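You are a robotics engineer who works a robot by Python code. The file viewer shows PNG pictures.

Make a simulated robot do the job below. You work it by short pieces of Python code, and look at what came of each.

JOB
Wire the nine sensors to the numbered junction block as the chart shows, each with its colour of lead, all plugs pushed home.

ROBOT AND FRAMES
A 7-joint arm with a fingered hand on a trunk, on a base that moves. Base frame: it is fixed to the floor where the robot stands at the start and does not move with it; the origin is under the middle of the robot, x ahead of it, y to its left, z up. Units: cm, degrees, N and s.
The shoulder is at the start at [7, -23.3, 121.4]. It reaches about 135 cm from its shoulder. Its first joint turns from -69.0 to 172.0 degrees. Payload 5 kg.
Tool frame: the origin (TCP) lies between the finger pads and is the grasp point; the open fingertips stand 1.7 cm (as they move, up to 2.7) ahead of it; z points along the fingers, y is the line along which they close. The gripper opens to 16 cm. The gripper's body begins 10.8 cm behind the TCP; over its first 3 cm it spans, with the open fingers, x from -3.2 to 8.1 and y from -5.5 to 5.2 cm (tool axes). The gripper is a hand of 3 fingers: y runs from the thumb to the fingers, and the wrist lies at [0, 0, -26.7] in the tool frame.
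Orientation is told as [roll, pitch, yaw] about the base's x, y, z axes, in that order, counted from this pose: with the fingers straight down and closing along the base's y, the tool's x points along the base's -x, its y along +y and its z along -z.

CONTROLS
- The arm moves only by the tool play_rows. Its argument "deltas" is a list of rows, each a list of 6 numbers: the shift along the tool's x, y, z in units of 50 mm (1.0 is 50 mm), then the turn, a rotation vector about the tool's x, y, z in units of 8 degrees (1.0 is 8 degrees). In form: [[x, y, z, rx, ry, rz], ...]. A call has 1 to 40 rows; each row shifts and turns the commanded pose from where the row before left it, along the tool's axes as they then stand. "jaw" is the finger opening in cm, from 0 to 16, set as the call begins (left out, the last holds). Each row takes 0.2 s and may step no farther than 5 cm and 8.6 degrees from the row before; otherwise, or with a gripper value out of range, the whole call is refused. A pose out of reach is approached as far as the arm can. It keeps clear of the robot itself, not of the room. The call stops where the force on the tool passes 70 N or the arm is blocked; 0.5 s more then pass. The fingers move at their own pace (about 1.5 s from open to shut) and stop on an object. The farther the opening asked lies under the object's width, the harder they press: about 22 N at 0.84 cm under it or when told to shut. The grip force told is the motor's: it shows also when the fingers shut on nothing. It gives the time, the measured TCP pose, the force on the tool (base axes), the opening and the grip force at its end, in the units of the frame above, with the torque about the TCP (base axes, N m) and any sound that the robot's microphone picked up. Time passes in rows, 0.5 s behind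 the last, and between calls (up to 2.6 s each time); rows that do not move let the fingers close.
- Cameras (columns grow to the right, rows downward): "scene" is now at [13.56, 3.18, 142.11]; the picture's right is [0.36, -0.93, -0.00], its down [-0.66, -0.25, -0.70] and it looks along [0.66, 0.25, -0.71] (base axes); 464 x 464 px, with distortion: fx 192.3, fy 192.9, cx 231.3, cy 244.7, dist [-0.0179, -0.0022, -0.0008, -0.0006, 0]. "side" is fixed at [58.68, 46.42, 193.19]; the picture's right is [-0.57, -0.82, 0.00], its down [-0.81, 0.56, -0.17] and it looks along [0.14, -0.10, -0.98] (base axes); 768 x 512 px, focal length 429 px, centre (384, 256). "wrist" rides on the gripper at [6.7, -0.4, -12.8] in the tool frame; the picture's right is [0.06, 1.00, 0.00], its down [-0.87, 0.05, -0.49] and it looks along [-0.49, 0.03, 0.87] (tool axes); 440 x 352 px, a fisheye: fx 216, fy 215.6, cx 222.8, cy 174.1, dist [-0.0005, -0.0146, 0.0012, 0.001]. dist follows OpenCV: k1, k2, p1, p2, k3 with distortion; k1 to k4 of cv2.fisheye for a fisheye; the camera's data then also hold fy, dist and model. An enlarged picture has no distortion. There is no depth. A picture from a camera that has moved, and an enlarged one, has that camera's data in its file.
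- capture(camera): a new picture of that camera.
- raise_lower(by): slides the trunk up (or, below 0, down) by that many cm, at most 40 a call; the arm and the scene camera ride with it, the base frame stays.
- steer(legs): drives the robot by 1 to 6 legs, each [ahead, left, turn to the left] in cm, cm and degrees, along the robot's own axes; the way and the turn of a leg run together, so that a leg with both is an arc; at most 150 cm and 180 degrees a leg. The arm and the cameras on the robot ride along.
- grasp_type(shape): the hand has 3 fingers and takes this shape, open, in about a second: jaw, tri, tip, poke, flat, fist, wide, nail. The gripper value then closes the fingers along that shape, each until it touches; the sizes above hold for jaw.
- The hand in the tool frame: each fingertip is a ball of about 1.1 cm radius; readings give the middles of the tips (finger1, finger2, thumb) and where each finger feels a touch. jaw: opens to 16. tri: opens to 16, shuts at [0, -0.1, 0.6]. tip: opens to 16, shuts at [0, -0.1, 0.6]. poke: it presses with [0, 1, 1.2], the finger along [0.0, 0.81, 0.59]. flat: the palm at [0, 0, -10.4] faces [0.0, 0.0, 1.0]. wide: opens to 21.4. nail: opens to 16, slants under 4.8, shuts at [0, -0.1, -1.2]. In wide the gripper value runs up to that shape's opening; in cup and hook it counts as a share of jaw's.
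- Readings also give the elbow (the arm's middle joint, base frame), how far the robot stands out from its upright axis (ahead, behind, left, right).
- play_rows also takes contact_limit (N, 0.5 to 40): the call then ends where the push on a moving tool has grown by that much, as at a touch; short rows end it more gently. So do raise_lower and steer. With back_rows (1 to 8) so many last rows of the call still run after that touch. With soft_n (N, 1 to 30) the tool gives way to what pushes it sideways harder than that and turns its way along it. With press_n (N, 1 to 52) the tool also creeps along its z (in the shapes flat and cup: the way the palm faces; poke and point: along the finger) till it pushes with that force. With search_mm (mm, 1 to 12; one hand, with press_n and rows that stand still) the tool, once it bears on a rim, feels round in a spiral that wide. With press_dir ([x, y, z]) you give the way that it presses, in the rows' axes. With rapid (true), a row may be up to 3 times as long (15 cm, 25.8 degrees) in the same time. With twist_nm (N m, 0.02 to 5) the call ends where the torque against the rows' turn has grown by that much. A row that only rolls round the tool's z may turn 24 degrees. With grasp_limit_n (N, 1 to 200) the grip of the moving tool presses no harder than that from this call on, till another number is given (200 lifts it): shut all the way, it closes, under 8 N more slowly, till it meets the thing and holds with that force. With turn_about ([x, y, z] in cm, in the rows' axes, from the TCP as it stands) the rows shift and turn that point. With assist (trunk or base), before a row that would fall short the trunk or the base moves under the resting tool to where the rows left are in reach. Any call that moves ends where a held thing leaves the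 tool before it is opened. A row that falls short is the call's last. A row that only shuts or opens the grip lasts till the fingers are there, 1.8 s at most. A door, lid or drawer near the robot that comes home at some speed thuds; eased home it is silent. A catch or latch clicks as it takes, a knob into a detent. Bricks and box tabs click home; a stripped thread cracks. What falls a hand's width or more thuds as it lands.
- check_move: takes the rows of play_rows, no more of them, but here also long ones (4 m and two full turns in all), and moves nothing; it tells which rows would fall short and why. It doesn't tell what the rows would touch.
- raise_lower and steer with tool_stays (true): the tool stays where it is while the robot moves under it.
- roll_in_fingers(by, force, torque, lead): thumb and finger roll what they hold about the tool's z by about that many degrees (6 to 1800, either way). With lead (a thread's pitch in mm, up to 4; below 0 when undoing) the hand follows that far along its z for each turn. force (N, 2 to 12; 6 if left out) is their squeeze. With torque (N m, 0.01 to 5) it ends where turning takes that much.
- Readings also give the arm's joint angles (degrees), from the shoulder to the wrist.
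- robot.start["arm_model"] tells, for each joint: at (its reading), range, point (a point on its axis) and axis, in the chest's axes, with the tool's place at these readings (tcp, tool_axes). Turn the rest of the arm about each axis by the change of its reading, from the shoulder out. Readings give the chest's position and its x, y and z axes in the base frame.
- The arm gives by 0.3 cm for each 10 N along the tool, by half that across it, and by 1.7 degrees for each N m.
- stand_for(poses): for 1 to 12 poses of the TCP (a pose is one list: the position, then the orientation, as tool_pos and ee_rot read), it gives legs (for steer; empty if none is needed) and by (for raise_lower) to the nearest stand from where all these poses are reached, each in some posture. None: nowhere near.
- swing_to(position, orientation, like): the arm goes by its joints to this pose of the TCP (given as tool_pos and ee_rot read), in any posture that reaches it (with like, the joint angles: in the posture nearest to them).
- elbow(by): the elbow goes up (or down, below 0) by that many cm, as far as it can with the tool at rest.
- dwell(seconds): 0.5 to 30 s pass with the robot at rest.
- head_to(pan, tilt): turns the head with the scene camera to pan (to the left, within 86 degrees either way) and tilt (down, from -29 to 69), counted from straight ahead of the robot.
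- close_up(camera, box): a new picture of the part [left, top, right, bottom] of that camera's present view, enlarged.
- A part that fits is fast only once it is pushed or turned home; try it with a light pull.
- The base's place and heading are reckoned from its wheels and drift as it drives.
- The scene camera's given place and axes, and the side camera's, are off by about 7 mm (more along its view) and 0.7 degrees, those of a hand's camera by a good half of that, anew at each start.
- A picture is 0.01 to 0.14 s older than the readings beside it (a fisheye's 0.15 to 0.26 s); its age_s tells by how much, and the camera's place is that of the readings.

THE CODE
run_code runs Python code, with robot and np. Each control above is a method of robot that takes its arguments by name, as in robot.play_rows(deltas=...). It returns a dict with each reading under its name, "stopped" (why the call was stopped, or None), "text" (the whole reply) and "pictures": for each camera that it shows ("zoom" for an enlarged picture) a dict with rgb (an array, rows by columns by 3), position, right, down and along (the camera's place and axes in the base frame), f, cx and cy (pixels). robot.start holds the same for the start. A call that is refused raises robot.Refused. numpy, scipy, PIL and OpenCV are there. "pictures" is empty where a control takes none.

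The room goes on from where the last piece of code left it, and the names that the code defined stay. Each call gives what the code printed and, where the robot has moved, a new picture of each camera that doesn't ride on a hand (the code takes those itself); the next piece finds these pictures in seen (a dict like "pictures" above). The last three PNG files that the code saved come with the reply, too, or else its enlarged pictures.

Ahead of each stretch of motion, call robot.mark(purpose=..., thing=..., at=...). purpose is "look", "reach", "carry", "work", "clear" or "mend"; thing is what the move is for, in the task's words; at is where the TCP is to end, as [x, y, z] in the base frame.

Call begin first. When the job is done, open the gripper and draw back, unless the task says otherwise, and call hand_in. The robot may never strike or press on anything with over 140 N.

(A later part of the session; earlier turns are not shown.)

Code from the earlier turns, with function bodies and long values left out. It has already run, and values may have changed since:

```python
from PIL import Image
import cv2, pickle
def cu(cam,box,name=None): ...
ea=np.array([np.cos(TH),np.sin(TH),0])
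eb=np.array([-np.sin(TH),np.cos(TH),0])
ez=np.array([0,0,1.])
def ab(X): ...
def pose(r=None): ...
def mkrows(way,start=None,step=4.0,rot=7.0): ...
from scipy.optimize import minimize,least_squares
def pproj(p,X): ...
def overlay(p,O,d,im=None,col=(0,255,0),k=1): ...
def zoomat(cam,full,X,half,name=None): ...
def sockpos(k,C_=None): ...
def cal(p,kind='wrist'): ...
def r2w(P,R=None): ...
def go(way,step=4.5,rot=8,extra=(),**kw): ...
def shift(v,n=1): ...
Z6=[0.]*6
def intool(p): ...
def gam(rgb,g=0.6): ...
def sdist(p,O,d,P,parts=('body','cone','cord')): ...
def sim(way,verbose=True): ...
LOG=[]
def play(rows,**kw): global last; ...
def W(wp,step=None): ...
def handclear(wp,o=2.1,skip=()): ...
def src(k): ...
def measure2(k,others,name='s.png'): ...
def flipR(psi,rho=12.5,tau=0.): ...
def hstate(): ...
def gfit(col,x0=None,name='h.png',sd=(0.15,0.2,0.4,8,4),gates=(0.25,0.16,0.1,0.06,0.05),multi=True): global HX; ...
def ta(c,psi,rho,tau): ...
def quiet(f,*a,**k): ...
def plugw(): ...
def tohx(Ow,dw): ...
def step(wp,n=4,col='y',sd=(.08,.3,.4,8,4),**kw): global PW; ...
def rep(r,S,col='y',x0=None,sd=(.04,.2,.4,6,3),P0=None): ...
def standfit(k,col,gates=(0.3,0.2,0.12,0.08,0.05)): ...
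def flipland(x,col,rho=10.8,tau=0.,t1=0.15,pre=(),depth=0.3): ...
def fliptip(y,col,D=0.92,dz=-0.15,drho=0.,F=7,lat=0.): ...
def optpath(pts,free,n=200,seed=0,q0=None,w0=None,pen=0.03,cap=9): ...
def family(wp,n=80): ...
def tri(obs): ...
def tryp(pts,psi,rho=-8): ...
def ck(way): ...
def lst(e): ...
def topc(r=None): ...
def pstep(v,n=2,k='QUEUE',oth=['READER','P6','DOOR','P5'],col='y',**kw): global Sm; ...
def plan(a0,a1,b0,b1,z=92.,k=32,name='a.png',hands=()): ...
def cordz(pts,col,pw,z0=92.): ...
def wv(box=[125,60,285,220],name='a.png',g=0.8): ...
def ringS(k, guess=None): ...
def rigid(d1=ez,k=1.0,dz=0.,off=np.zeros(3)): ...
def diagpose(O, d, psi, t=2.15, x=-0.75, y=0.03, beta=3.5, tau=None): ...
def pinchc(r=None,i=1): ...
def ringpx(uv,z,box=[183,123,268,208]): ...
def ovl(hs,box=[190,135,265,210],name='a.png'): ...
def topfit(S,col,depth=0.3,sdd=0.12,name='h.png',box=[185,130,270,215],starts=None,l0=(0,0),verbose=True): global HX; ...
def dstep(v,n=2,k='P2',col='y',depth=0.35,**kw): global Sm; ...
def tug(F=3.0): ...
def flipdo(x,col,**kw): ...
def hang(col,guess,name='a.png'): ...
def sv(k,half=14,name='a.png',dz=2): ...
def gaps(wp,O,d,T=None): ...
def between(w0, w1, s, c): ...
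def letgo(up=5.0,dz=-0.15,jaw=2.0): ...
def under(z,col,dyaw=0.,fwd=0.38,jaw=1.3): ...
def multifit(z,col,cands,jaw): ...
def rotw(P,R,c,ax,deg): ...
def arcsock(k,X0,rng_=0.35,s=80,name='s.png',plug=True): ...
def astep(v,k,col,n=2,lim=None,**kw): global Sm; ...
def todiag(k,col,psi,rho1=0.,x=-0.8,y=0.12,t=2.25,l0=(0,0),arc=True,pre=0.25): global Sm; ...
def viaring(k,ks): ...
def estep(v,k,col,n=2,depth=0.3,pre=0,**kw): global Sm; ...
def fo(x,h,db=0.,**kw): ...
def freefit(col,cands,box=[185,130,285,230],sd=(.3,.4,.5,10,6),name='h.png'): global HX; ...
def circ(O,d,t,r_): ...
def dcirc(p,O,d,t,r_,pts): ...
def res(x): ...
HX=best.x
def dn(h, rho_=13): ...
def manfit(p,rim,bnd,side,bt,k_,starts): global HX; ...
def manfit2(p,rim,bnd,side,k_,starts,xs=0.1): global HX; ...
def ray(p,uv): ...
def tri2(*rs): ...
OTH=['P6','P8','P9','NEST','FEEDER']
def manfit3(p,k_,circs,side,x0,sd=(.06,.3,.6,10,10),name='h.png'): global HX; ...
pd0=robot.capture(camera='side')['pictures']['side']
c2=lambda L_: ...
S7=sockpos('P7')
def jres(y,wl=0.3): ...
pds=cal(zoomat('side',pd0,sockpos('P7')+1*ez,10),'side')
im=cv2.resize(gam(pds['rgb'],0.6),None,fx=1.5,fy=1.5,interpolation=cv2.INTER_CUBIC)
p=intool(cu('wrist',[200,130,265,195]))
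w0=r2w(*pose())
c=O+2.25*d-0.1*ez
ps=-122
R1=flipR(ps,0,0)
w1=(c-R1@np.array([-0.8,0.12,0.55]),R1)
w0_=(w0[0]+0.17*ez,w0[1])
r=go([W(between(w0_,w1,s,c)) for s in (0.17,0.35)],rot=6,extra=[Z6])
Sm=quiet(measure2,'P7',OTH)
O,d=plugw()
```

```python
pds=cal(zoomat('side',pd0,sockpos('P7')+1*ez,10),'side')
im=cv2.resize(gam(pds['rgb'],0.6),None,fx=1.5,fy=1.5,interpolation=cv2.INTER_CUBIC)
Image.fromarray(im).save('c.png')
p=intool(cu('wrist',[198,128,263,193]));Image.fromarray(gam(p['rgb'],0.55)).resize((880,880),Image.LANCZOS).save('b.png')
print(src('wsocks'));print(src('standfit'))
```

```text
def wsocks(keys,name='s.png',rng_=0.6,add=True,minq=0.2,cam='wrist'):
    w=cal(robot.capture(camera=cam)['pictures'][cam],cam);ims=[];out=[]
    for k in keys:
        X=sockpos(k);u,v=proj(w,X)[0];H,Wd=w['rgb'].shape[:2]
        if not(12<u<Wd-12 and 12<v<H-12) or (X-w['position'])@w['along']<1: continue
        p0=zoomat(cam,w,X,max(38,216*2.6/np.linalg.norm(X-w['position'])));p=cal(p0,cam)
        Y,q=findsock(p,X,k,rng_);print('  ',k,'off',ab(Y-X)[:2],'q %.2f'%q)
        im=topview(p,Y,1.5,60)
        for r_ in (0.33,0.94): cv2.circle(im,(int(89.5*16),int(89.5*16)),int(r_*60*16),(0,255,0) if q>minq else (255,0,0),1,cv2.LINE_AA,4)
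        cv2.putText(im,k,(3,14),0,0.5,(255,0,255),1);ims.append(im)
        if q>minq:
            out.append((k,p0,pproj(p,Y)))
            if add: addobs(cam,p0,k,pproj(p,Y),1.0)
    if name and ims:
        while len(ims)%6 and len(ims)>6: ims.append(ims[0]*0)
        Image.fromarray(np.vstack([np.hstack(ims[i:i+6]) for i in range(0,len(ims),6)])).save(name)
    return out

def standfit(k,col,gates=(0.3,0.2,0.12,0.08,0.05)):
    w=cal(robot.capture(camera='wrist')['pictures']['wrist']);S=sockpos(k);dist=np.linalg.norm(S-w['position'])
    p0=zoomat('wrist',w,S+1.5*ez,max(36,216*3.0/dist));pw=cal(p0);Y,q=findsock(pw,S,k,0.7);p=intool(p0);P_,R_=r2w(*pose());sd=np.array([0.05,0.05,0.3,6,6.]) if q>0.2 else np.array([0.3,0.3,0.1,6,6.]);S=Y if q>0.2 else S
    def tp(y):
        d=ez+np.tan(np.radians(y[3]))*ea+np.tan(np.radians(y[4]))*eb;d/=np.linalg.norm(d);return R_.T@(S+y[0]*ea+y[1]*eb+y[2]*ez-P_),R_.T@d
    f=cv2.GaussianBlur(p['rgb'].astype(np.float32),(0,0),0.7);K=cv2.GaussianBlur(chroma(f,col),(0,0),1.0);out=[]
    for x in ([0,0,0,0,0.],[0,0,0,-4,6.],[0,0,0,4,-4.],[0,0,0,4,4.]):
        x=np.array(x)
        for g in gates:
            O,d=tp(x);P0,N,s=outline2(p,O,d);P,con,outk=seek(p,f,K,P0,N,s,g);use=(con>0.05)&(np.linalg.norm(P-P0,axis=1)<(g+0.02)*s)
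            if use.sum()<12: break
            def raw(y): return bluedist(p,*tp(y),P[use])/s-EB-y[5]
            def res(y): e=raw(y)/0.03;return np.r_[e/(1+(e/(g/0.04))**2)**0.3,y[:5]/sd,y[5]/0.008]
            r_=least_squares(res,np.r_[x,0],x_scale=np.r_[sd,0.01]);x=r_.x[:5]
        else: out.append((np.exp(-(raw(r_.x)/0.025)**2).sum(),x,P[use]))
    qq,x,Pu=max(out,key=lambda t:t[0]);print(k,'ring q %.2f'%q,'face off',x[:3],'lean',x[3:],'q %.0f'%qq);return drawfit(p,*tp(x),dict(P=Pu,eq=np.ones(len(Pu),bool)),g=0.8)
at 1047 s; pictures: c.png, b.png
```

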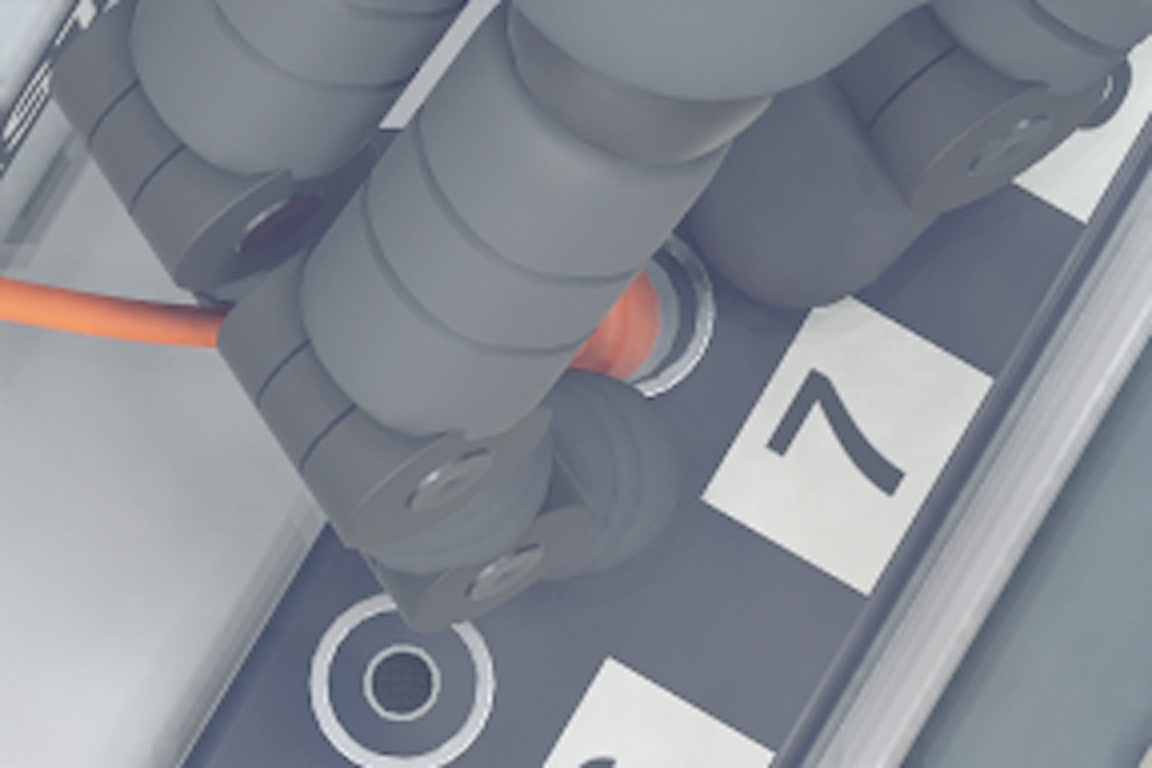

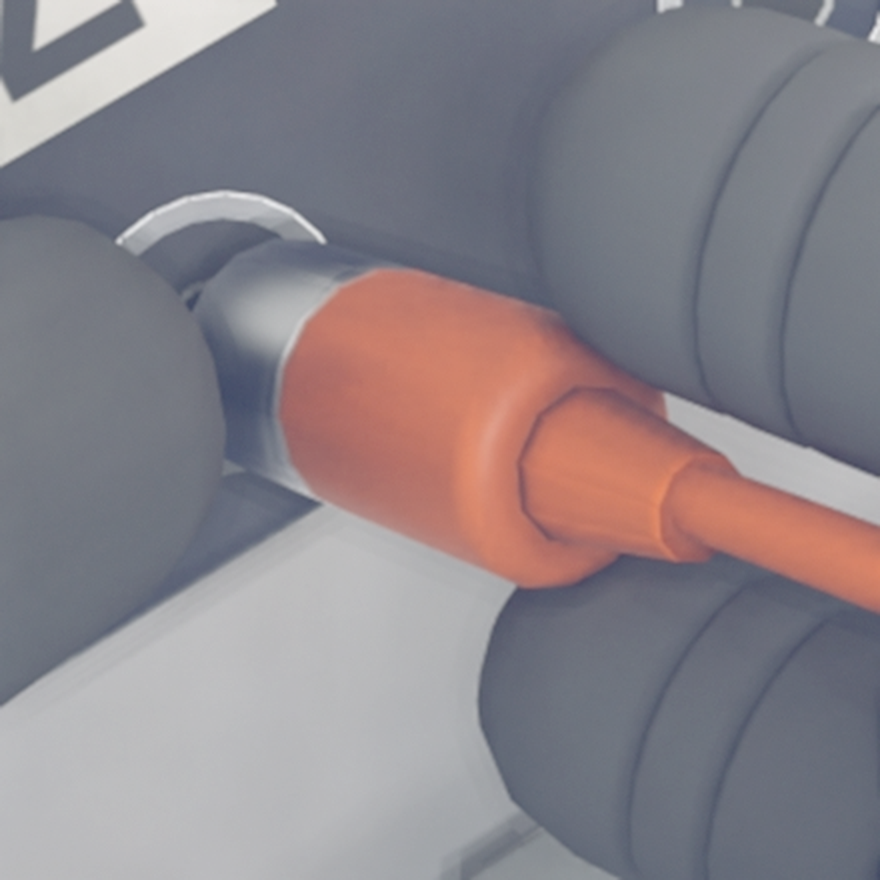

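```python
def fit2(pw,wr,ps_,sr,S,x0=(0,0,0.1,3,12),ks=1.5,kw=2):
    # wr / sr: dict of clicked points in the wrist / side picture
    P,R=r2w(*pose());cw=lambda L_:(np.array(L_,float)+.5)/kw-.5;cs_=lambda L_:(np.array(L_,float)+.5)/ks-.5
    C={'face':(0,0.735),'bnd':(1.1,0.73),'boot':(3.0,0.435),'end':(4.0,0.29)};RR={'ro':0.95,'ri':0.785}
    def plug(y): d=ez+np.tan(np.radians(y[3]))*ea+np.tan(np.radians(y[4]))*eb;d/=np.linalg.norm(d);return S+y[0]*ea+y[1]*eb+(0.3-y[2])*ez+0.6*d,d
    def one(p,pts,cv,tl,Rm,O,d):
        e=[]
        for k_,v in pts.items():
            if k_ in C: e.append(dcirc(p,tl(O),Rm@d,*C[k_],cv(v)))
            elif k_ in RR: e.append(dcirc(p,tl(S),Rm@ez,0,RR[k_],cv(v)))
            else: e.append(sdist(p,tl(O),Rm@d,cv(v),('body','sleeve')).min(0))
        return np.concatenate(e)
    def res(y):
        O,d=plug(y);e=[one(pw,wr,cw,lambda X:R.T@(X+y[5:8]-P),R.T,O,d),y[5:8]/0.15,y[8:10]/0.05]
        if sr: e.append(one(ps_,sr,cs_,lambda X:X+y[8]*ea+y[9]*eb,np.eye(3),O,d))
        return np.concatenate(e)
    s=least_squares(res,np.r_[x0,Sm-S,0,0],x_scale=[.1,.1,.1,3,3,.1,.1,.1,.1,.1],diff_step=None);y=s.x
    print('pin off',y[:2],'depth %.2f'%y[2],'lean',y[3:5],'wrist shift',ab(y[5:8]),'side',y[8:],'cost %.1f'%s.cost,'sd',np.sqrt(np.diag(np.linalg.pinv(s.jac.T@s.jac)))[:5]);O,d=plug(y);return y,O+y[5:8],d
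wr=dict(ro=[(117,241),(150,212),(185,196),(223,190),(265,199),(300,218),(326,241)],ri=[(140,256),(175,231),(215,219),(255,223),(285,236)],face=[(197,310),(205,285),(232,257),(272,240),(310,241)],bnd=[(385,268),(345,280),(315,308),(292,350),(280,400),(285,450),(305,485)],side=[(430,277),(500,297),(550,312),(350,513),(430,550),(500,578),(240,466),(280,483)],boot=[(583,386),(548,405),(524,440),(520,485),(535,525),(552,539)],end=[(700,455),(673,478),(659,510),(665,545),(685,561)])
sr=dict(face=[(655,262),(670,285),(679,315),(672,345),(655,366),(632,380)],bnd=[(643,268),(657,297),(660,325),(652,352),(630,376)],ro=[(672,236),(700,265),(715,310),(705,355),(680,385),(650,397)])
y2,O,d=fit2(p,wr,pds,sr,S7);fit2(p,wr,pds,None,S7)
P,R=r2w(*pose())
Image.fromarray(overlay(dict(p,rgb=gam(p['rgb'],0.6)),R.T@(O-P),R.T@d,k=2)).save('b.png')
Image.fromarray(overlay(dict(pds,rgb=gam(pds['rgb'],0.6)),O-y2[5:8]+y2[8]*ea+y2[9]*eb,d,k=1.5)).save('a.png')
```

```text
pin off [-0.01  0.06] depth 0.12 lean [ 3.15 12.82] wrist shift [-0.34  0.08  0.13] side [-0.01  0.  ] cost 31.9 sd [0.01 0.01 0.03 0.21 0.2 ]
pin off [-0.11  0.02] depth -0.12 lean [ 3.17 12.71] wrist shift [-0.27  0.11 -0.07] side [0. 0.] cost 16.1 sd [0.05 0.03 0.14 0.26 0.23]
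at 1047 s; pictures: b.png, a.png
```

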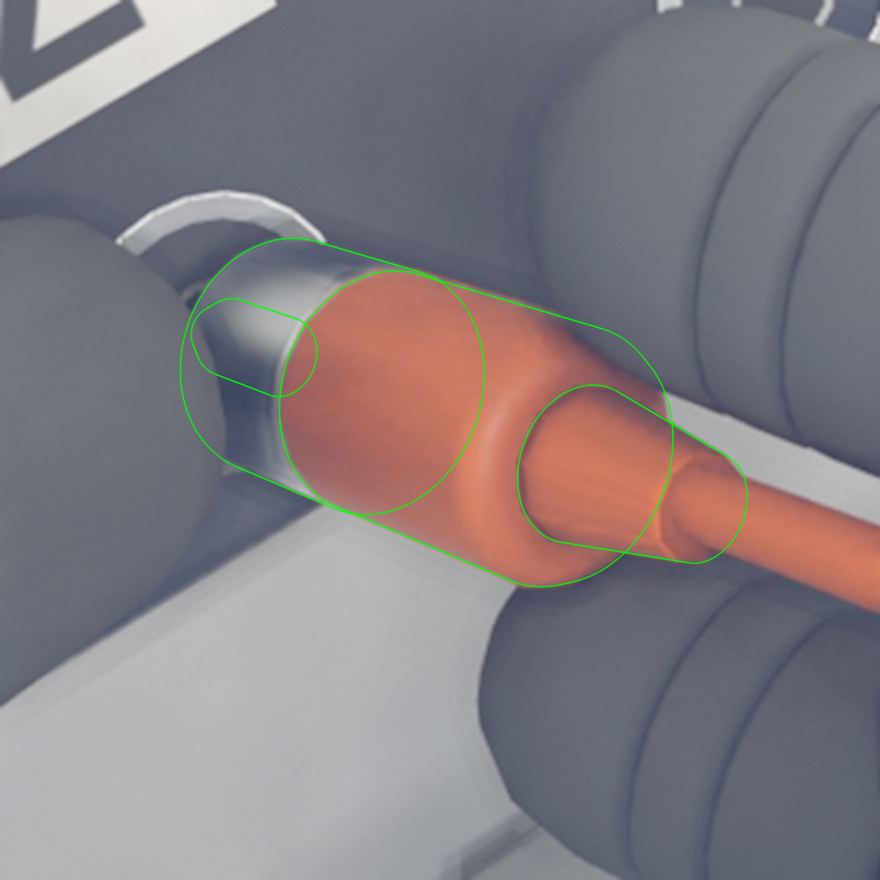

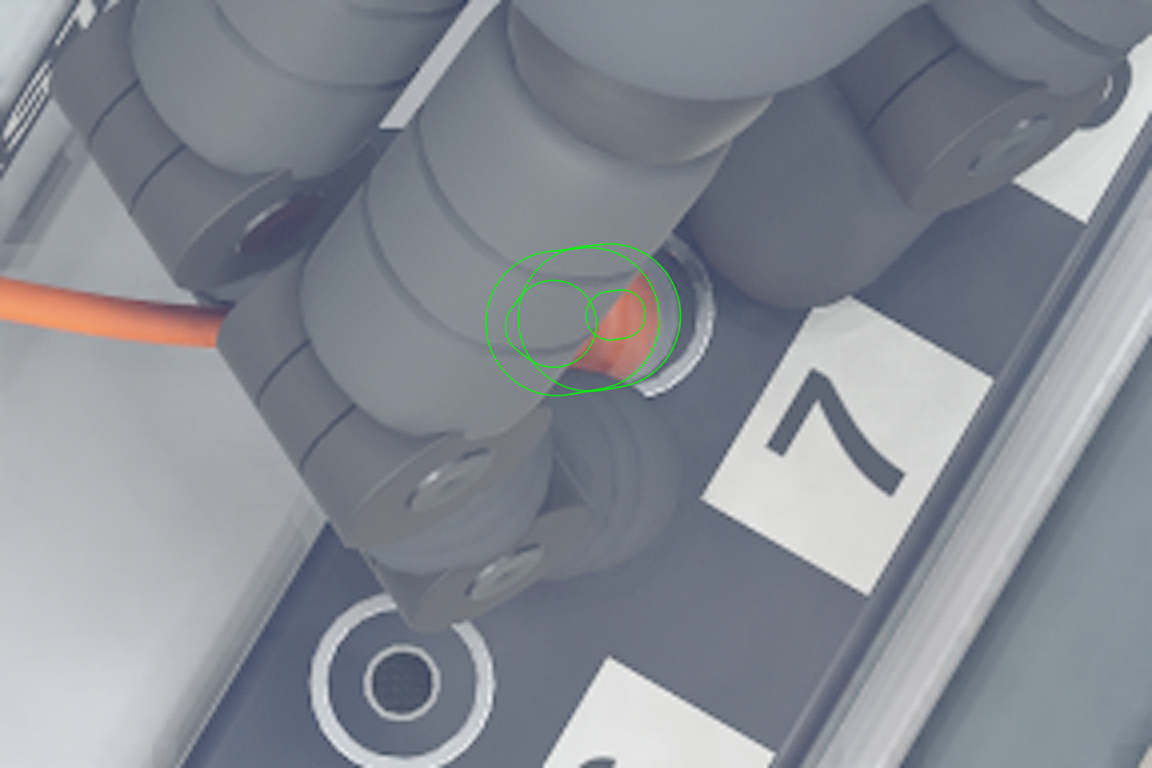

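```python
robot.mark(purpose='mend',thing="orange plug leaning in port 7",at=[float(v) for v in pose()[0]])
HX[:]=tohx(O,d);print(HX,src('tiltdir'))
r=play([Z6]*4,jaw=0,grasp_limit_n=3.0);print(r['opening'],r['grip_force'],r['fingertips'],r.get('touch'),ab(np.array(r['mean force'])))
Sm=quiet(measure2,'P7',OTH);rep(r,Sm,'o',x0=[0.03,0.6,2.55,29,-10]);gfit('o',sd=(.04,.2,.4,6,3),multi=False);print(hstate())
```

```text
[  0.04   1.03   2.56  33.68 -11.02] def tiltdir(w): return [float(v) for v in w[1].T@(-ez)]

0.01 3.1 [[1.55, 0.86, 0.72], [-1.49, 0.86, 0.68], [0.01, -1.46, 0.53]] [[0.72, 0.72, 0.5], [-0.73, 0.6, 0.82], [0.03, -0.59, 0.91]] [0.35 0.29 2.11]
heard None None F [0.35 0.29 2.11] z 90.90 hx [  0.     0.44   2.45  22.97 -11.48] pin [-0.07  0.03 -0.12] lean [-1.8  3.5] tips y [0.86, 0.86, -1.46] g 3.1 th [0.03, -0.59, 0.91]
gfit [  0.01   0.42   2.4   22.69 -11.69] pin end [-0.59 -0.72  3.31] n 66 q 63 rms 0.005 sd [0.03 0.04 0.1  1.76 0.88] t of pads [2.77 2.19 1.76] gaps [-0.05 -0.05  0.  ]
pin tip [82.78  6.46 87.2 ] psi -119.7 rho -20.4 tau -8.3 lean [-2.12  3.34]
at 1048 s; pictures: scene, side, s.png, h.png
```

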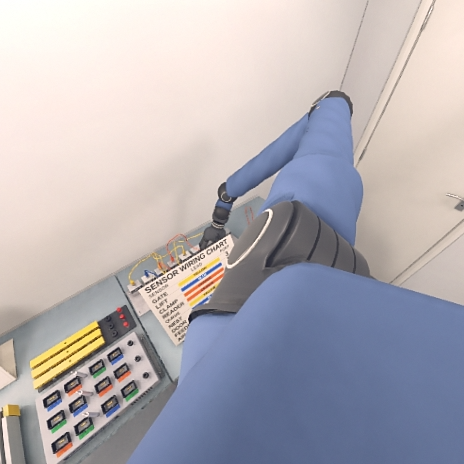

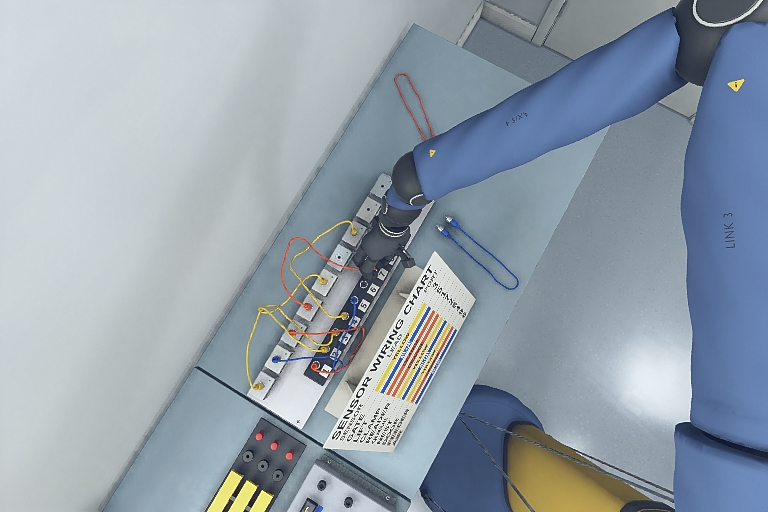

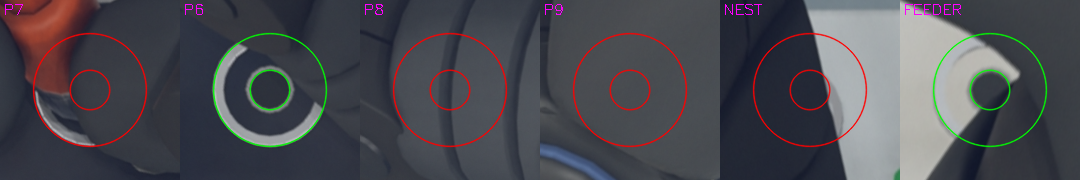

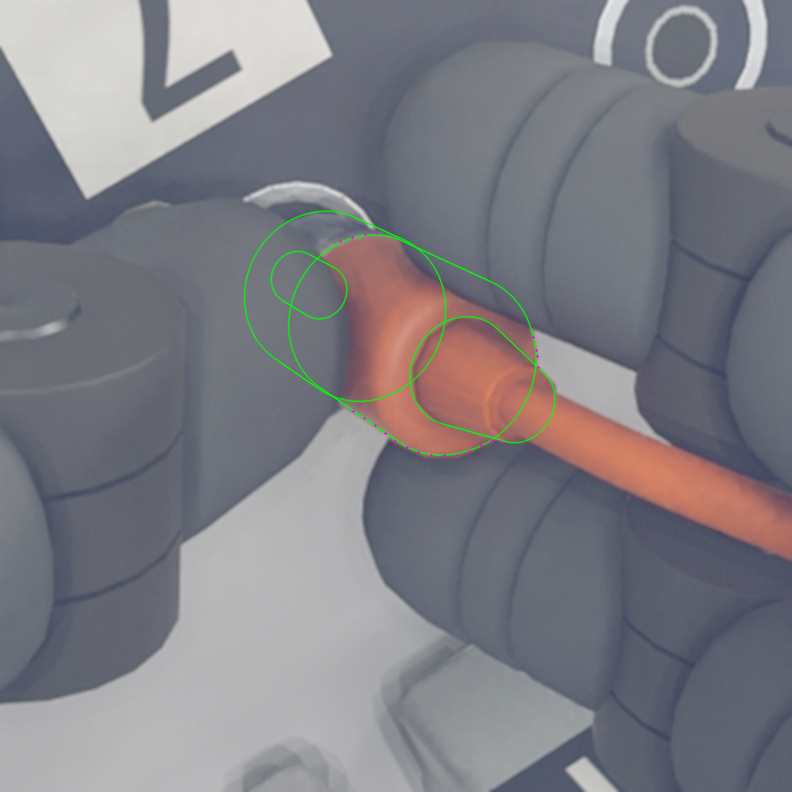

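```python
for i in range(1,len(LOG)):
    a,b=LOG[i-1],LOG[i]
    if a.get('time',0)>600 and a['opening']<1.0 and 1.3<b['opening']<1.7 and a['tool_pos'][2]>89:
        for l in LOG[i-3:i+4]:
            T=np.array(l['fingertips']);th=np.radians(l['ee_rot'][0]);n=np.array([0,np.cos(th),np.sin(th)])
            print(l['time'],'z',l['tool_pos'][2],l['ee_rot'],'op',l['opening'],'g',l['grip_force'],'perp %.2f'%((T[:2].mean(0)-T[2])@n-1.76),'spread %.2f'%(T[0,0]-T[1,0]),'F',l.get('mean force',l['ft_force']),l.get('touch'),l.get('heard'))
        print()
```

```text
737.8 z 90.56 [3.0, -3.1, -49.9] op 0.46 g 3.6 perp 0.57 spread 2.97 F [0.76, 1.32, 4.12] [[0.68, 0.36, 0.59], [-0.7, 0.4, 0.59], [0.02, -0.66, 0.6]] None
738.9 z 90.54 [3.0, -3.1, -50.1] op 0.46 g 3.6 perp 0.57 spread 2.97 F [-0.03, 0.4, 4.79] [[0.66, 0.45, 0.61], [-0.68, 0.4, 0.46], [-0.02, -0.66, 0.62]] None
740.2 z 90.28 [8.9, -1.0, -50.2] op 0.46 g 3.5 perp 0.56 spread 2.97 F [0.41, 0.35, 4.36] [[0.78, 0.42, 0.47], [-0.71, 0.36, 0.48], [0.0, -0.68, 0.55]] None
741.3 z 90.32 [9.0, -1.0, -50.2] op 1.47 g 0.0 perp 2.00 spread 2.91 F [-0.39, -0.48, 0.96] None None
742.9 z 90.91 [-2.6, 0.6, -50.2] op 1.36 g 0.0 perp 1.86 spread 2.96 F [0.0, -1.5, 1.2] None None
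744.1 z 90.73 [-2.6, 0.6, -50.2] op 0.36 g 5.7 perp 0.68 spread 3.03 F [-0.44, -1.48, 1.1] [None, [-0.95, 0.88, 0.6], [-0.46, -0.59, 0.57]] None
745.6 z 90.77 [6.5, 1.1, -50.2] op 0.36 g 15.9 perp 0.17 spread 2.96 F [0.27, -0.31, 1.85] [None, [-1.01, 0.97, 0.45], [-0.16, -0.46, 0.46]] None

811.7 z 93.35 [19.9, 3.0, -145.0] op 0.25 g 3.3 perp 0.31 spread 2.98 F [-0.54, 0.07, 3.21] [[0.77, 0.25, 0.42], [-0.63, 0.12, 0.61], [0.01, -0.87, 0.78]] None
812.6 z 93.22 [19.9, 3.0, -145.0] op 0.25 g 3.4 perp 0.31 spread 2.98 F [-0.29, 0.69, 3.9] [[0.77, 0.22, 0.44], [-0.65, 0.1, 0.63], [-0.03, -0.86, 0.73]] None
813.8 z 92.81 [19.9, 3.0, -145.0] op 0.0 g 1.6 perp 0.33 spread 3.06 F [-0.39, 0.52, 1.92] [[0.71, 0.22, 0.54], [-0.73, 0.06, 0.54], [0.07, -0.87, 0.92]] None
815.0 z 92.62 [19.9, 3.0, -145.0] op 1.57 g 0.0 perp 1.85 spread 2.94 F [-0.48, 0.11, -0.06] None None
823.2 z 93.52 [-8.6, -0.6, -145.4] op 1.57 g 0.0 perp 1.99 spread 2.94 F [-0.6, 0.4, 0.7] None None
827.7 z 93.34 [-11.2, -0.3, -163.1] op 1.57 g 0.1 perp 1.96 spread 2.94 F [0.0, -0.4, -0.4] None None
832.2 z 93.25 [-11.2, -0.3, -163.0] op 0.34 g 6.2 perp 0.81 spread 2.97 F [0.13, -0.41, 0.52] [None, [-1.09, 0.74, 0.77], [-0.47, -0.6, 0.36]] None

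954.5 z 92.98 [21.0, 1.8, -62.1] op 0.14 g 2.8 perp 0.31 spread 2.90 F [-1.17, -0.65, 3.81] [[0.69, 0.4, 0.55], [-0.67, 0.46, 0.4], [0.04, -0.88, 0.87]] None
955.5 z 92.94 [21.1, 1.8, -62.1] op 0.12 g 2.7 perp 0.31 spread 2.90 F [0.07, 0.08, 4.73] [[0.8, 0.49, 0.47], [-0.63, 0.32, 0.47], [-0.08, -0.74, 0.8]] None
956.5 z 92.35 [21.1, 1.8, -62.1] op 0.12 g 2.7 perp 0.15 spread 2.93 F [-0.33, -0.03, 4.4] [[0.76, 0.45, 0.48], [-0.73, 0.34, 0.57], [0.13, -0.65, 0.78]] None
958.5 z 92.53 [21.0, 1.8, -62.2] op 1.53 g 0.1 perp 1.81 spread 2.98 F [0.8, 0.3, 2.2] [None, None, [-0.72, -2.25, 1.84]] None
960.1 z 93.35 [0.2, 0.2, -69.4] op 1.54 g 0.1 perp 2.03 spread 2.98 F [0.3, -0.4, -0.8] None None
961.2 z 93.35 [0.2, 0.2, -69.4] op 0.53 g 5.9 perp 0.75 spread 3.12 F [0.14, -0.23, 0.44] [None, [-1.09, 0.83, 0.63], [-0.45, -0.53, 0.48]] None
963.5 z 93.17 [0.4, -0.1, -69.3] op 0.36 g 15.5 perp 0.29 spread 3.09 F [0.9, -0.6, 2.2] [None, [-1.15, 1.01, 0.55], [-0.29, -0.26, 0.44]] None

993.9 z 90.91 [11.0, 3.2, -32.2] op 0.48 g 3.0 perp 0.59 spread 2.94 F [-0.8, 0.5, -0.6] [[0.72, 0.17, 0.47], [-0.73, 0.24, 0.55], [0.03, -0.95, 0.82]] None
995.6 z 90.82 [11.3, 1.9, -32.1] op 0.42 g 3.4 perp 0.59 spread 2.92 F [0.4, 0.2, 0.6] [[0.82, 0.16, 0.52], [-0.65, 0.11, 0.49], [0.02, -0.69, 0.62]] None
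997.2 z 90.57 [11.3, 1.9, -32.1] op 0.25 g 3.7 perp 0.35 spread 2.94 F [-0.2, 0.15, 1.32] [[0.83, 0.22, 0.44], [-0.74, 0.29, 0.57], [0.0, -0.69, 0.74]] None
998.4 z 90.11 [11.3, 1.9, -32.1] op 1.57 g 0.1 perp 2.10 spread 3.06 F [0.34, 0.14, -0.47] None None
999.4 z 90.6 [11.3, 1.9, -32.1] op 1.42 g 0.1 perp 1.89 spread 3.07 F [-0.2, 1.4, 0.1] None None
1000.7 z 90.57 [11.3, 1.9, -32.1] op 0.3 g 4.0 perp 0.47 spread 2.91 F [0.47, 0.24, -0.15] [[0.95, 0.98, 0.42], [-0.67, 1.3, 0.06], [0.09, -0.42, 0.62]] None
1006.5 z 86.39 [-13.2, -0.2, 22.9] op 0.27 g 2.6 perp 0.36 spread 2.91 F [0.2, 0.1, -0.1] [[0.9, 1.12, 0.35], [-0.53, 1.24, 0.16], [0.08, -0.4, 0.58]] None

1040.7 z 92.65 [28.9, 9.7, 3.1] op 0.78 g 2.9 perp 0.62 spread 3.00 F [0.0, -0.5, -0.9] [[0.69, 0.86, 0.69], [-0.62, 0.91, 0.55], [-0.07, -0.47, 0.98]] None
1043.1 z 90.95 [32.2, 11.5, 2.7] op 0.68 g 3.3 perp 0.54 spread 3.00 F [0.4, 1.2, -0.4] [[0.75, 1.0, 0.65], [-0.59, 0.97, 0.58], [-0.05, -0.56, 0.96]] None
1044.1 z 90.76 [32.3, 11.4, 2.7] op 0.69 g 3.5 perp 0.59 spread 2.99 F [0.02, -0.23, 4.27] [[0.79, 1.0, 0.57], [-0.64, 0.98, 0.6], [-0.05, -0.36, 1.0]] None
1045.7 z 90.75 [32.2, 11.5, 2.7] op 1.56 g 0.1 perp 1.59 spread 3.03 F [-0.09, 0.04, 0.12] None None
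1046.7 z 90.97 [20.6, 8.3, -1.7] op 1.5 g 0.1 perp 1.80 spread 2.93 F [-0.1, 0.5, 1.6] [[0.66, 1.38, 0.76], [-0.59, 1.42, 0.58], None] None
1048.1 z 90.9 [20.6, 8.3, -1.7] op 0.01 g 3.1 perp 0.47 spread 3.04 F [0.19, 0.41, 2.11] [[0.72, 0.72, 0.5], [-0.73, 0.6, 0.82], [0.03, -0.59, 0.91]] None
at 1048 s; pictures: none, as the robot has not moved
```

```python
robot.mark(purpose='work',thing="orange plug into port 7",at=[float(v) for v in pose()[0]-0.4*ez])
P,R=r2w(*pose());w=rigid(dz=-0.25)
r=play(mkrows([W(w,0.15)],rot=1.5)+[Z6]*2,grasp_limit_n=3.6)
Sm=quiet(measure2,'P7',OTH);rep(r,Sm,'o');print(r['opening'],r['fingertips'],r.get('touch'));gfit('o',sd=(.04,.2,.4,6,3),multi=False);print(hstate())
```

```text
heard None None F [-0.13 -0.85  4.15] z 90.78 hx [  0.02   0.49   2.34  21.86 -10.63] pin [ 0.02  0.05 -0.21] lean [ 0.3 -1.3] tips y [0.86, 0.97, -1.41] g 3.7 th [0.01, -0.58, 0.91]
0.01 [[1.55, 0.86, 0.72], [-1.44, 0.97, 0.73], [-0.05, -1.41, 0.53]] [[0.71, 0.74, 0.4], [-0.74, 0.64, 0.81], [0.01, -0.58, 0.91]]
gfit [  0.03   0.47   2.3   22.36 -10.5 ] pin end [-0.5  -0.62  3.24] n 69 q 64 rms 0.009 sd [0.03 0.04 0.09 1.66 0.86] t of pads [2.62 2.1  1.65] gaps [-0.06 -0.07  0.01]
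pin tip [82.8   6.45 87.22] psi -121.0 rho -22.4 tau -11.5 lean [ 0.66 -0.91]
at 1049 s; pictures: scene, side, s.png, h.png
```

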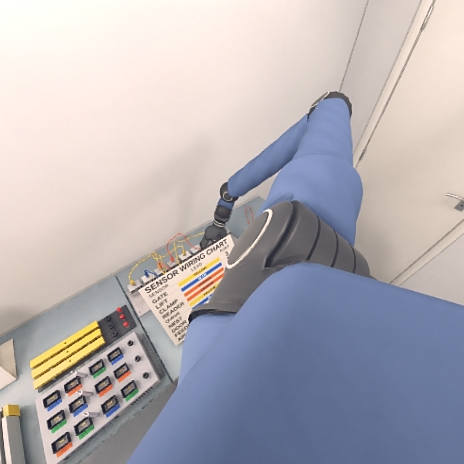

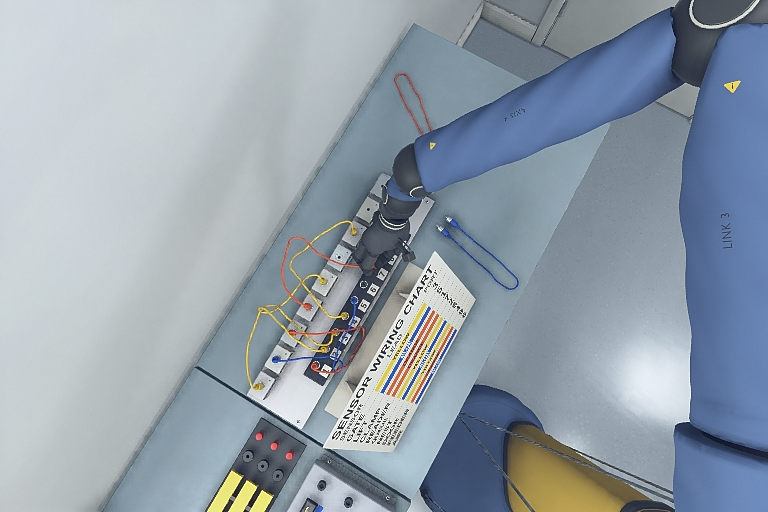

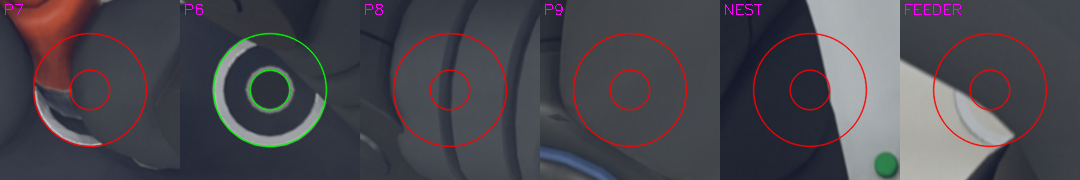

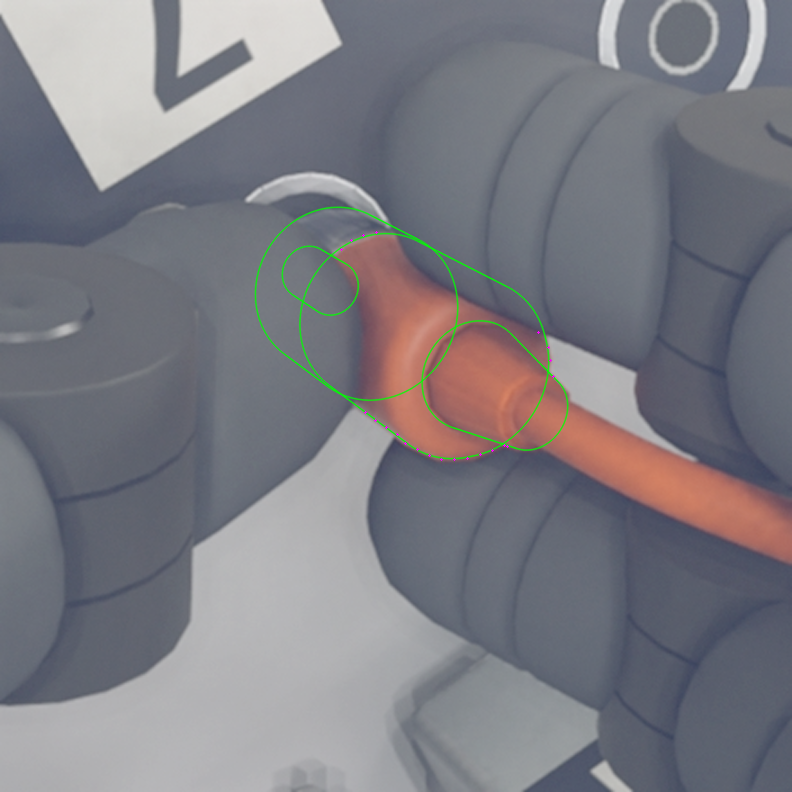

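```python
r=play(shift(-0.08*eb-0.05*ez,1)+shift(-0.3*ez,2)+[Z6]*2,grasp_limit_n=4.2)
Sm=quiet(measure2,'P7',OTH);rep(r,Sm,'o');print(r['opening'],r['fingertips'],r.get('touch'));gfit('o',sd=(.04,.2,.4,6,3),multi=False);print(hstate())
```

```text
heard None None F [-0.23 -2.34  7.4 ] z 90.53 hx [  0.03   0.53   2.24  22.24 -10.66] pin [ 0.02  0.07 -0.33] lean [ 0.5 -1. ] tips y [0.86, 0.97, -1.27] g 4.6 th [0.04, -0.43, 0.79]
0.01 [[1.55, 0.86, 0.72], [-1.44, 0.97, 0.73], [0.02, -1.27, 0.44]] [[0.79, 0.76, 0.38], [-0.71, 0.69, 0.8], [0.04, -0.43, 0.79]]
gfit [  0.03   0.52   2.22  22.47 -10.6 ] pin end [-0.49 -0.54  3.16] n 61 q 58 rms 0.006 sd [0.03 0.04 0.09 1.8  0.94] t of pads [2.52 2.   1.69] gaps [-0.08 -0.08 -0.04]
pin tip [82.64  6.38 87.07] psi -121.0 rho -22.4 tau -11.5 lean [ 0.62 -0.78]
at 1050 s; pictures: scene, side, s.png, h.png
```

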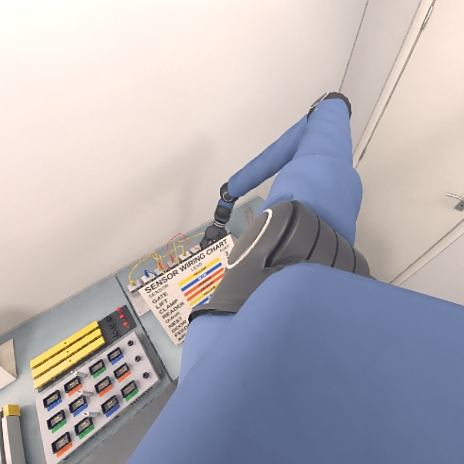

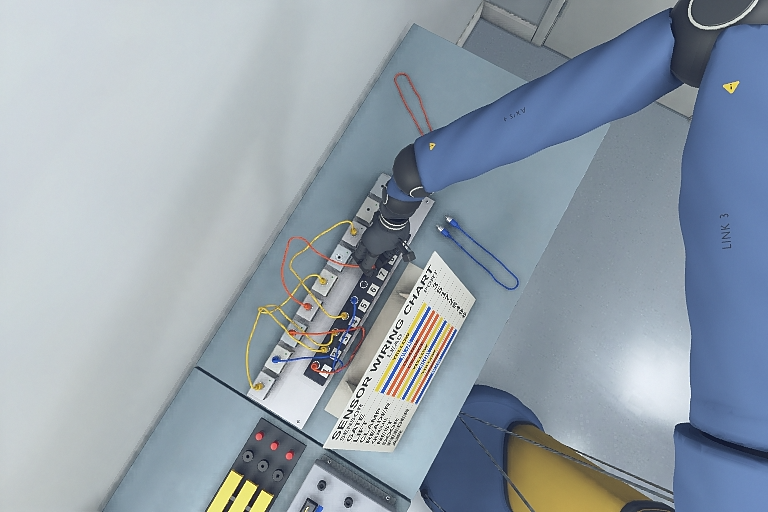

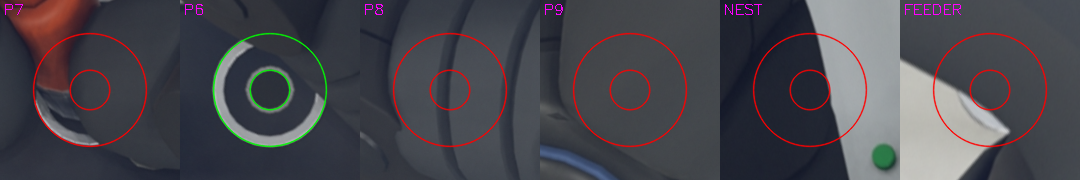

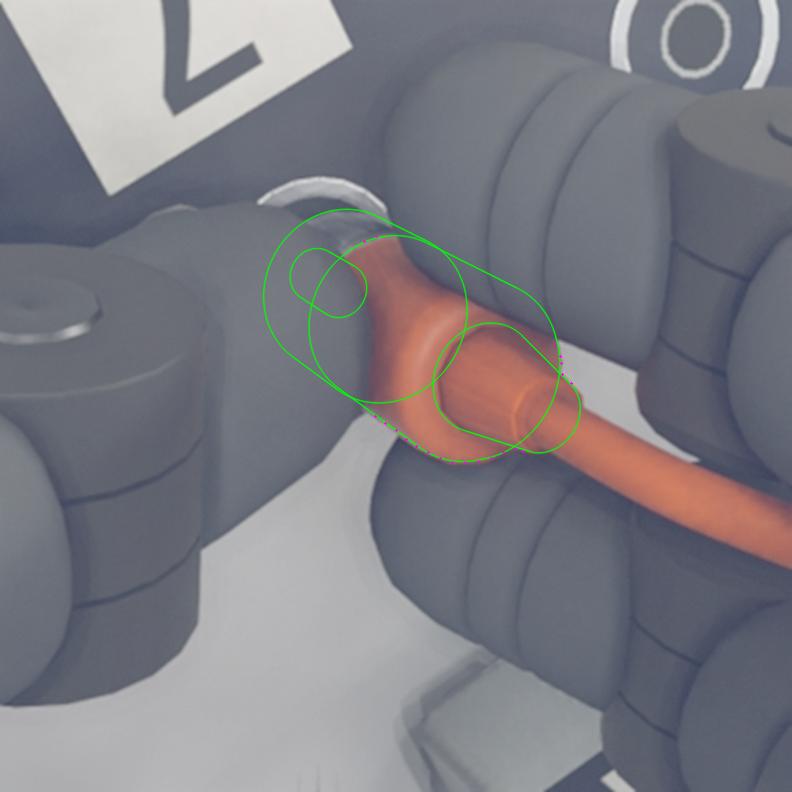

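```python
r=play(shift(-0.17*eb-0.02*ea-0.06*ez,2)+[Z6]*2)
Sm=quiet(measure2,'P7',OTH);rep(r,Sm,'o');print(r['opening'],r['fingertips'],r.get('touch'));gfit('o',sd=(.04,.2,.4,6,3),multi=False);print(hstate())
```

```text
heard None None F [ 0.07 -1.32  7.16] z 90.59 hx [  0.03   0.55   2.21  21.18 -10.66] pin [-0.01  0.02 -0.24] lean [-0. -2.] tips y [0.86, 0.97, -1.27] g 4.3 th [-0.02, -0.43, 0.85]
0.01 [[1.55, 0.86, 0.72], [-1.44, 0.97, 0.73], [0.02, -1.27, 0.44]] [[0.78, 0.79, 0.42], [-0.68, 0.68, 0.85], [-0.02, -0.43, 0.85]]
gfit [  0.04   0.53   2.17  21.27 -10.74] pin end [-0.48 -0.46  3.14] n 64 q 60 rms 0.009 sd [0.03 0.04 0.09 1.65 0.91] t of pads [2.46 1.94 1.68] gaps [-0.08 -0.08 -0.03]
pin tip [82.7   6.5  87.19] psi -120.9 rho -22.5 tau -11.5 lean [-0.06 -1.86]
at 1051 s; pictures: scene, side, s.png, h.png
```

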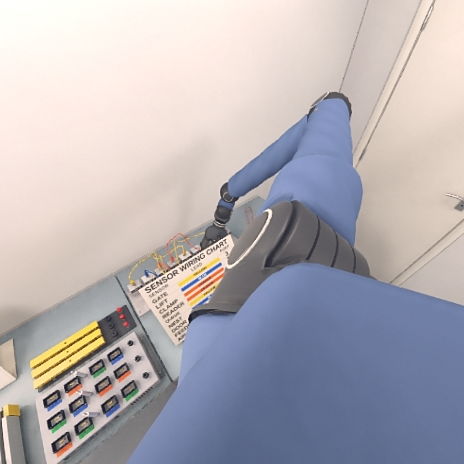

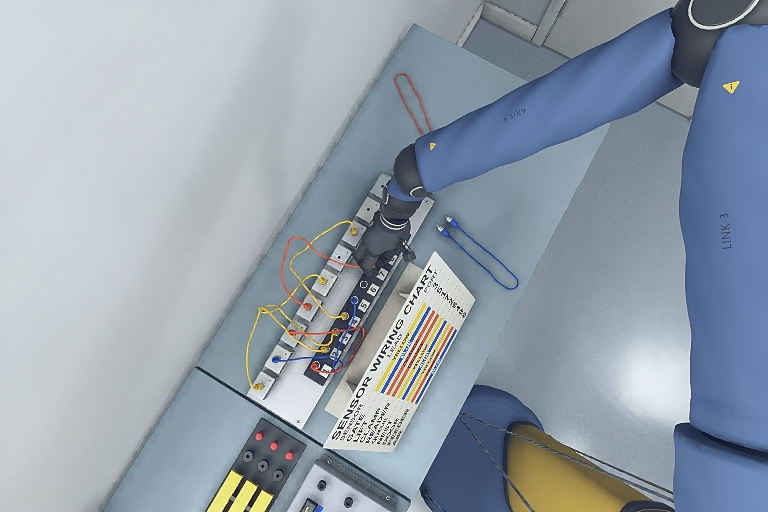

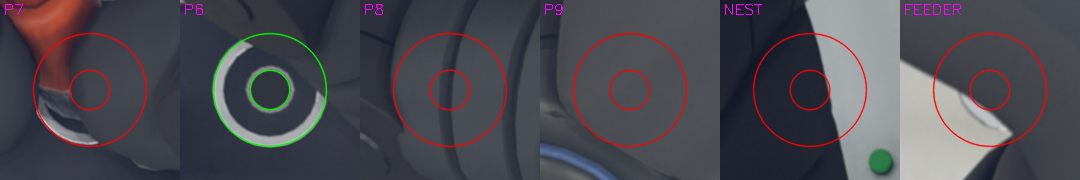

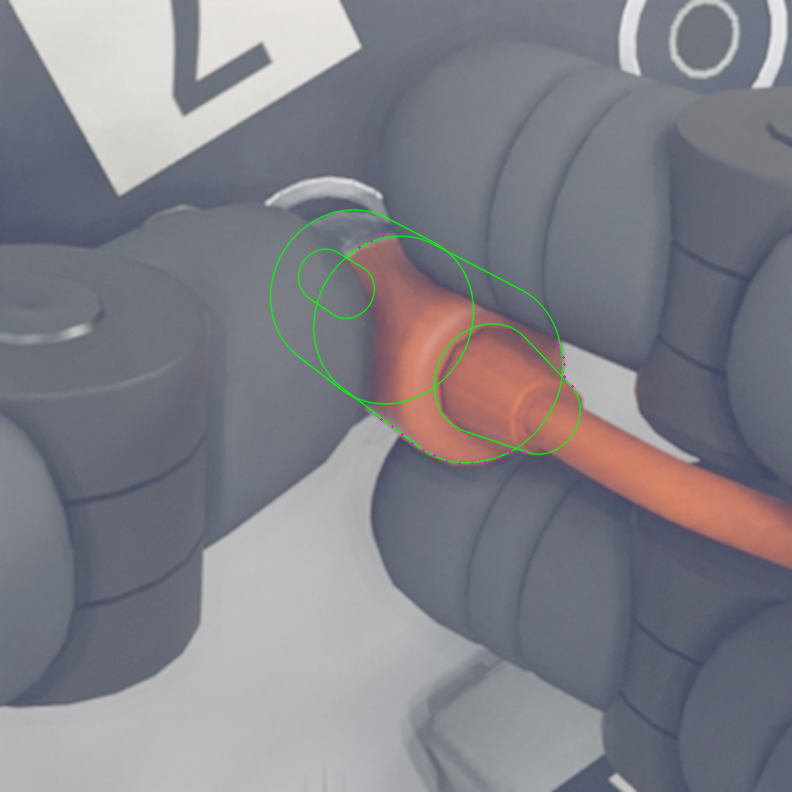

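```python
w=rigid(k=0.8,dz=-0.3,off=-0.1*eb)
r=play(mkrows([W(w,0.15)],rot=1.5)+[Z6]*2)
Sm=quiet(measure2,'P7',OTH);rep(r,Sm,'o');print(r['opening'],r['fingertips'],r.get('touch'));gfit('o',sd=(.04,.2,.4,6,3),multi=False);print(hstate())
```

```text
heard None None F [-0.18 -2.08  7.36] z 90.18 hx [  0.04   0.73   2.18  19.88 -10.44] pin [ 0.07  0.06 -0.57] lean [-0.3 -1.8] tips y [0.61, 0.93, -1.09] g 3.4 th [0.04, -0.23, 0.79]
0.01 [[1.47, 0.61, 0.71], [-1.49, 0.93, 0.69], [0.03, -1.09, 0.43]] [[0.88, 1.13, 0.01], [-0.8, 0.79, 0.77], [0.04, -0.23, 0.79]]
gfit [ 0.04  0.74  2.05 21.66 -9.56] pin end [-0.4  -0.22  3.03] n 48 q 44 rms 0.007 sd [0.03 0.04 0.1  2.51 1.65] t of pads [2.14 1.78 1.54] gaps [-0.17 -0.09  0.01]
pin tip [82.68  6.55 86.96] psi -120.8 rho -21.2 tau -11.0 lean [ 1.31 -0.59]
at 1052 s; pictures: scene, side, s.png, h.png
```

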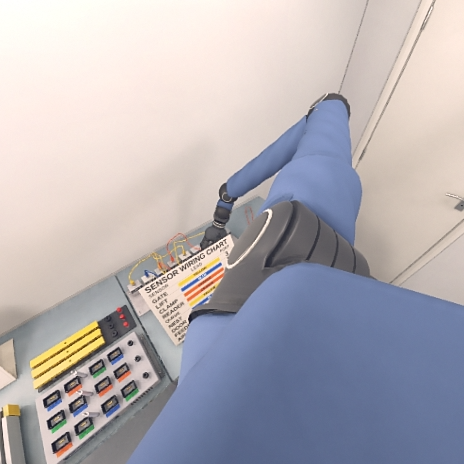

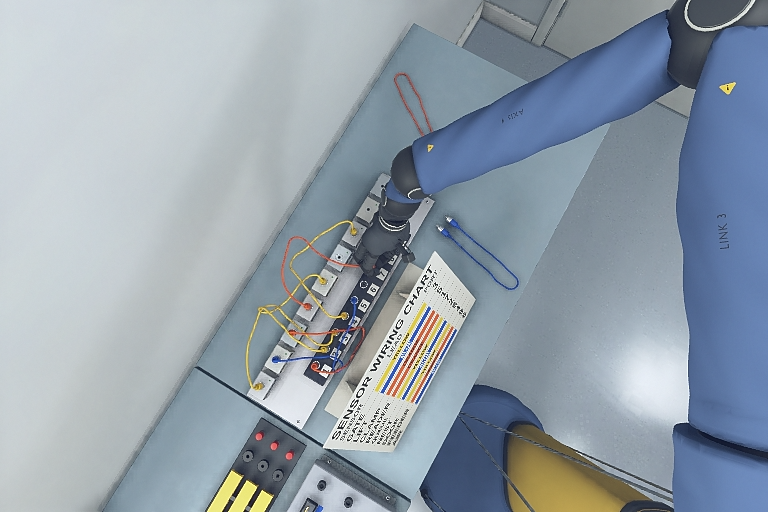

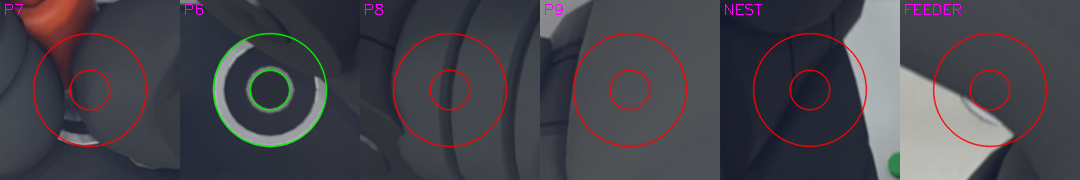

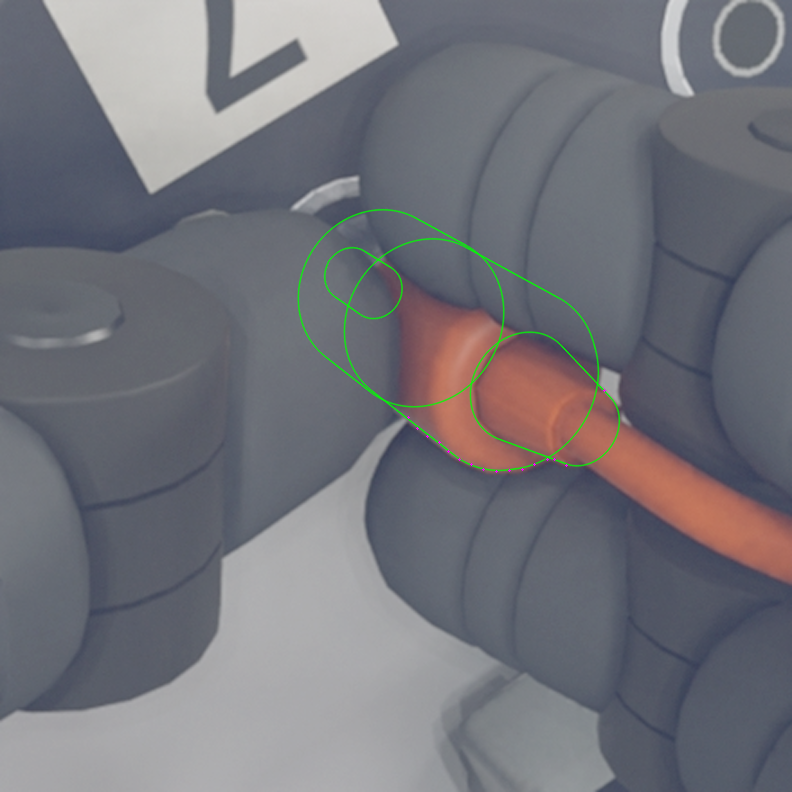

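```python
r=play(shift(-0.25*ez,1)+[Z6]*2,jaw=1.45,grasp_limit_n=6);print(r['opening'],r['fingertips'],r.get('touch'),r.get('mean force'),r.get('heard'))
Sm=quiet(measure2,'P7',OTH);print(ab(Sm-S7));x_=topfit(Sm,'o',depth=0.25,sdd=0.15,starts=[(a,b) for a in (-5,3,11) for b in (-5,3,11,19)]);O,d=plugw();print(gaps(r2w(*pose()),O,d))
```

```text
1.78 [[1.46, 2.08, 0.66], [-1.52, 2.04, 0.6], [0.06, -1.7, 0.35]] [None, None, [-0.73, -2.0, 1.82]] [0.76, 0.01, 2.05] None
[-0.24  0.18 -0.06]
topfit lean [3.  4.1] depth 0.36 pin off [-0.    0.02] q 152 hx [  0.01   0.96   1.79  26.58 -10.1 ]
(array([0.07, 0.23, 0.72]), array([2.49, 2.  , 0.85]))
at 1053 s; pictures: scene, side, s.png, h.png
```

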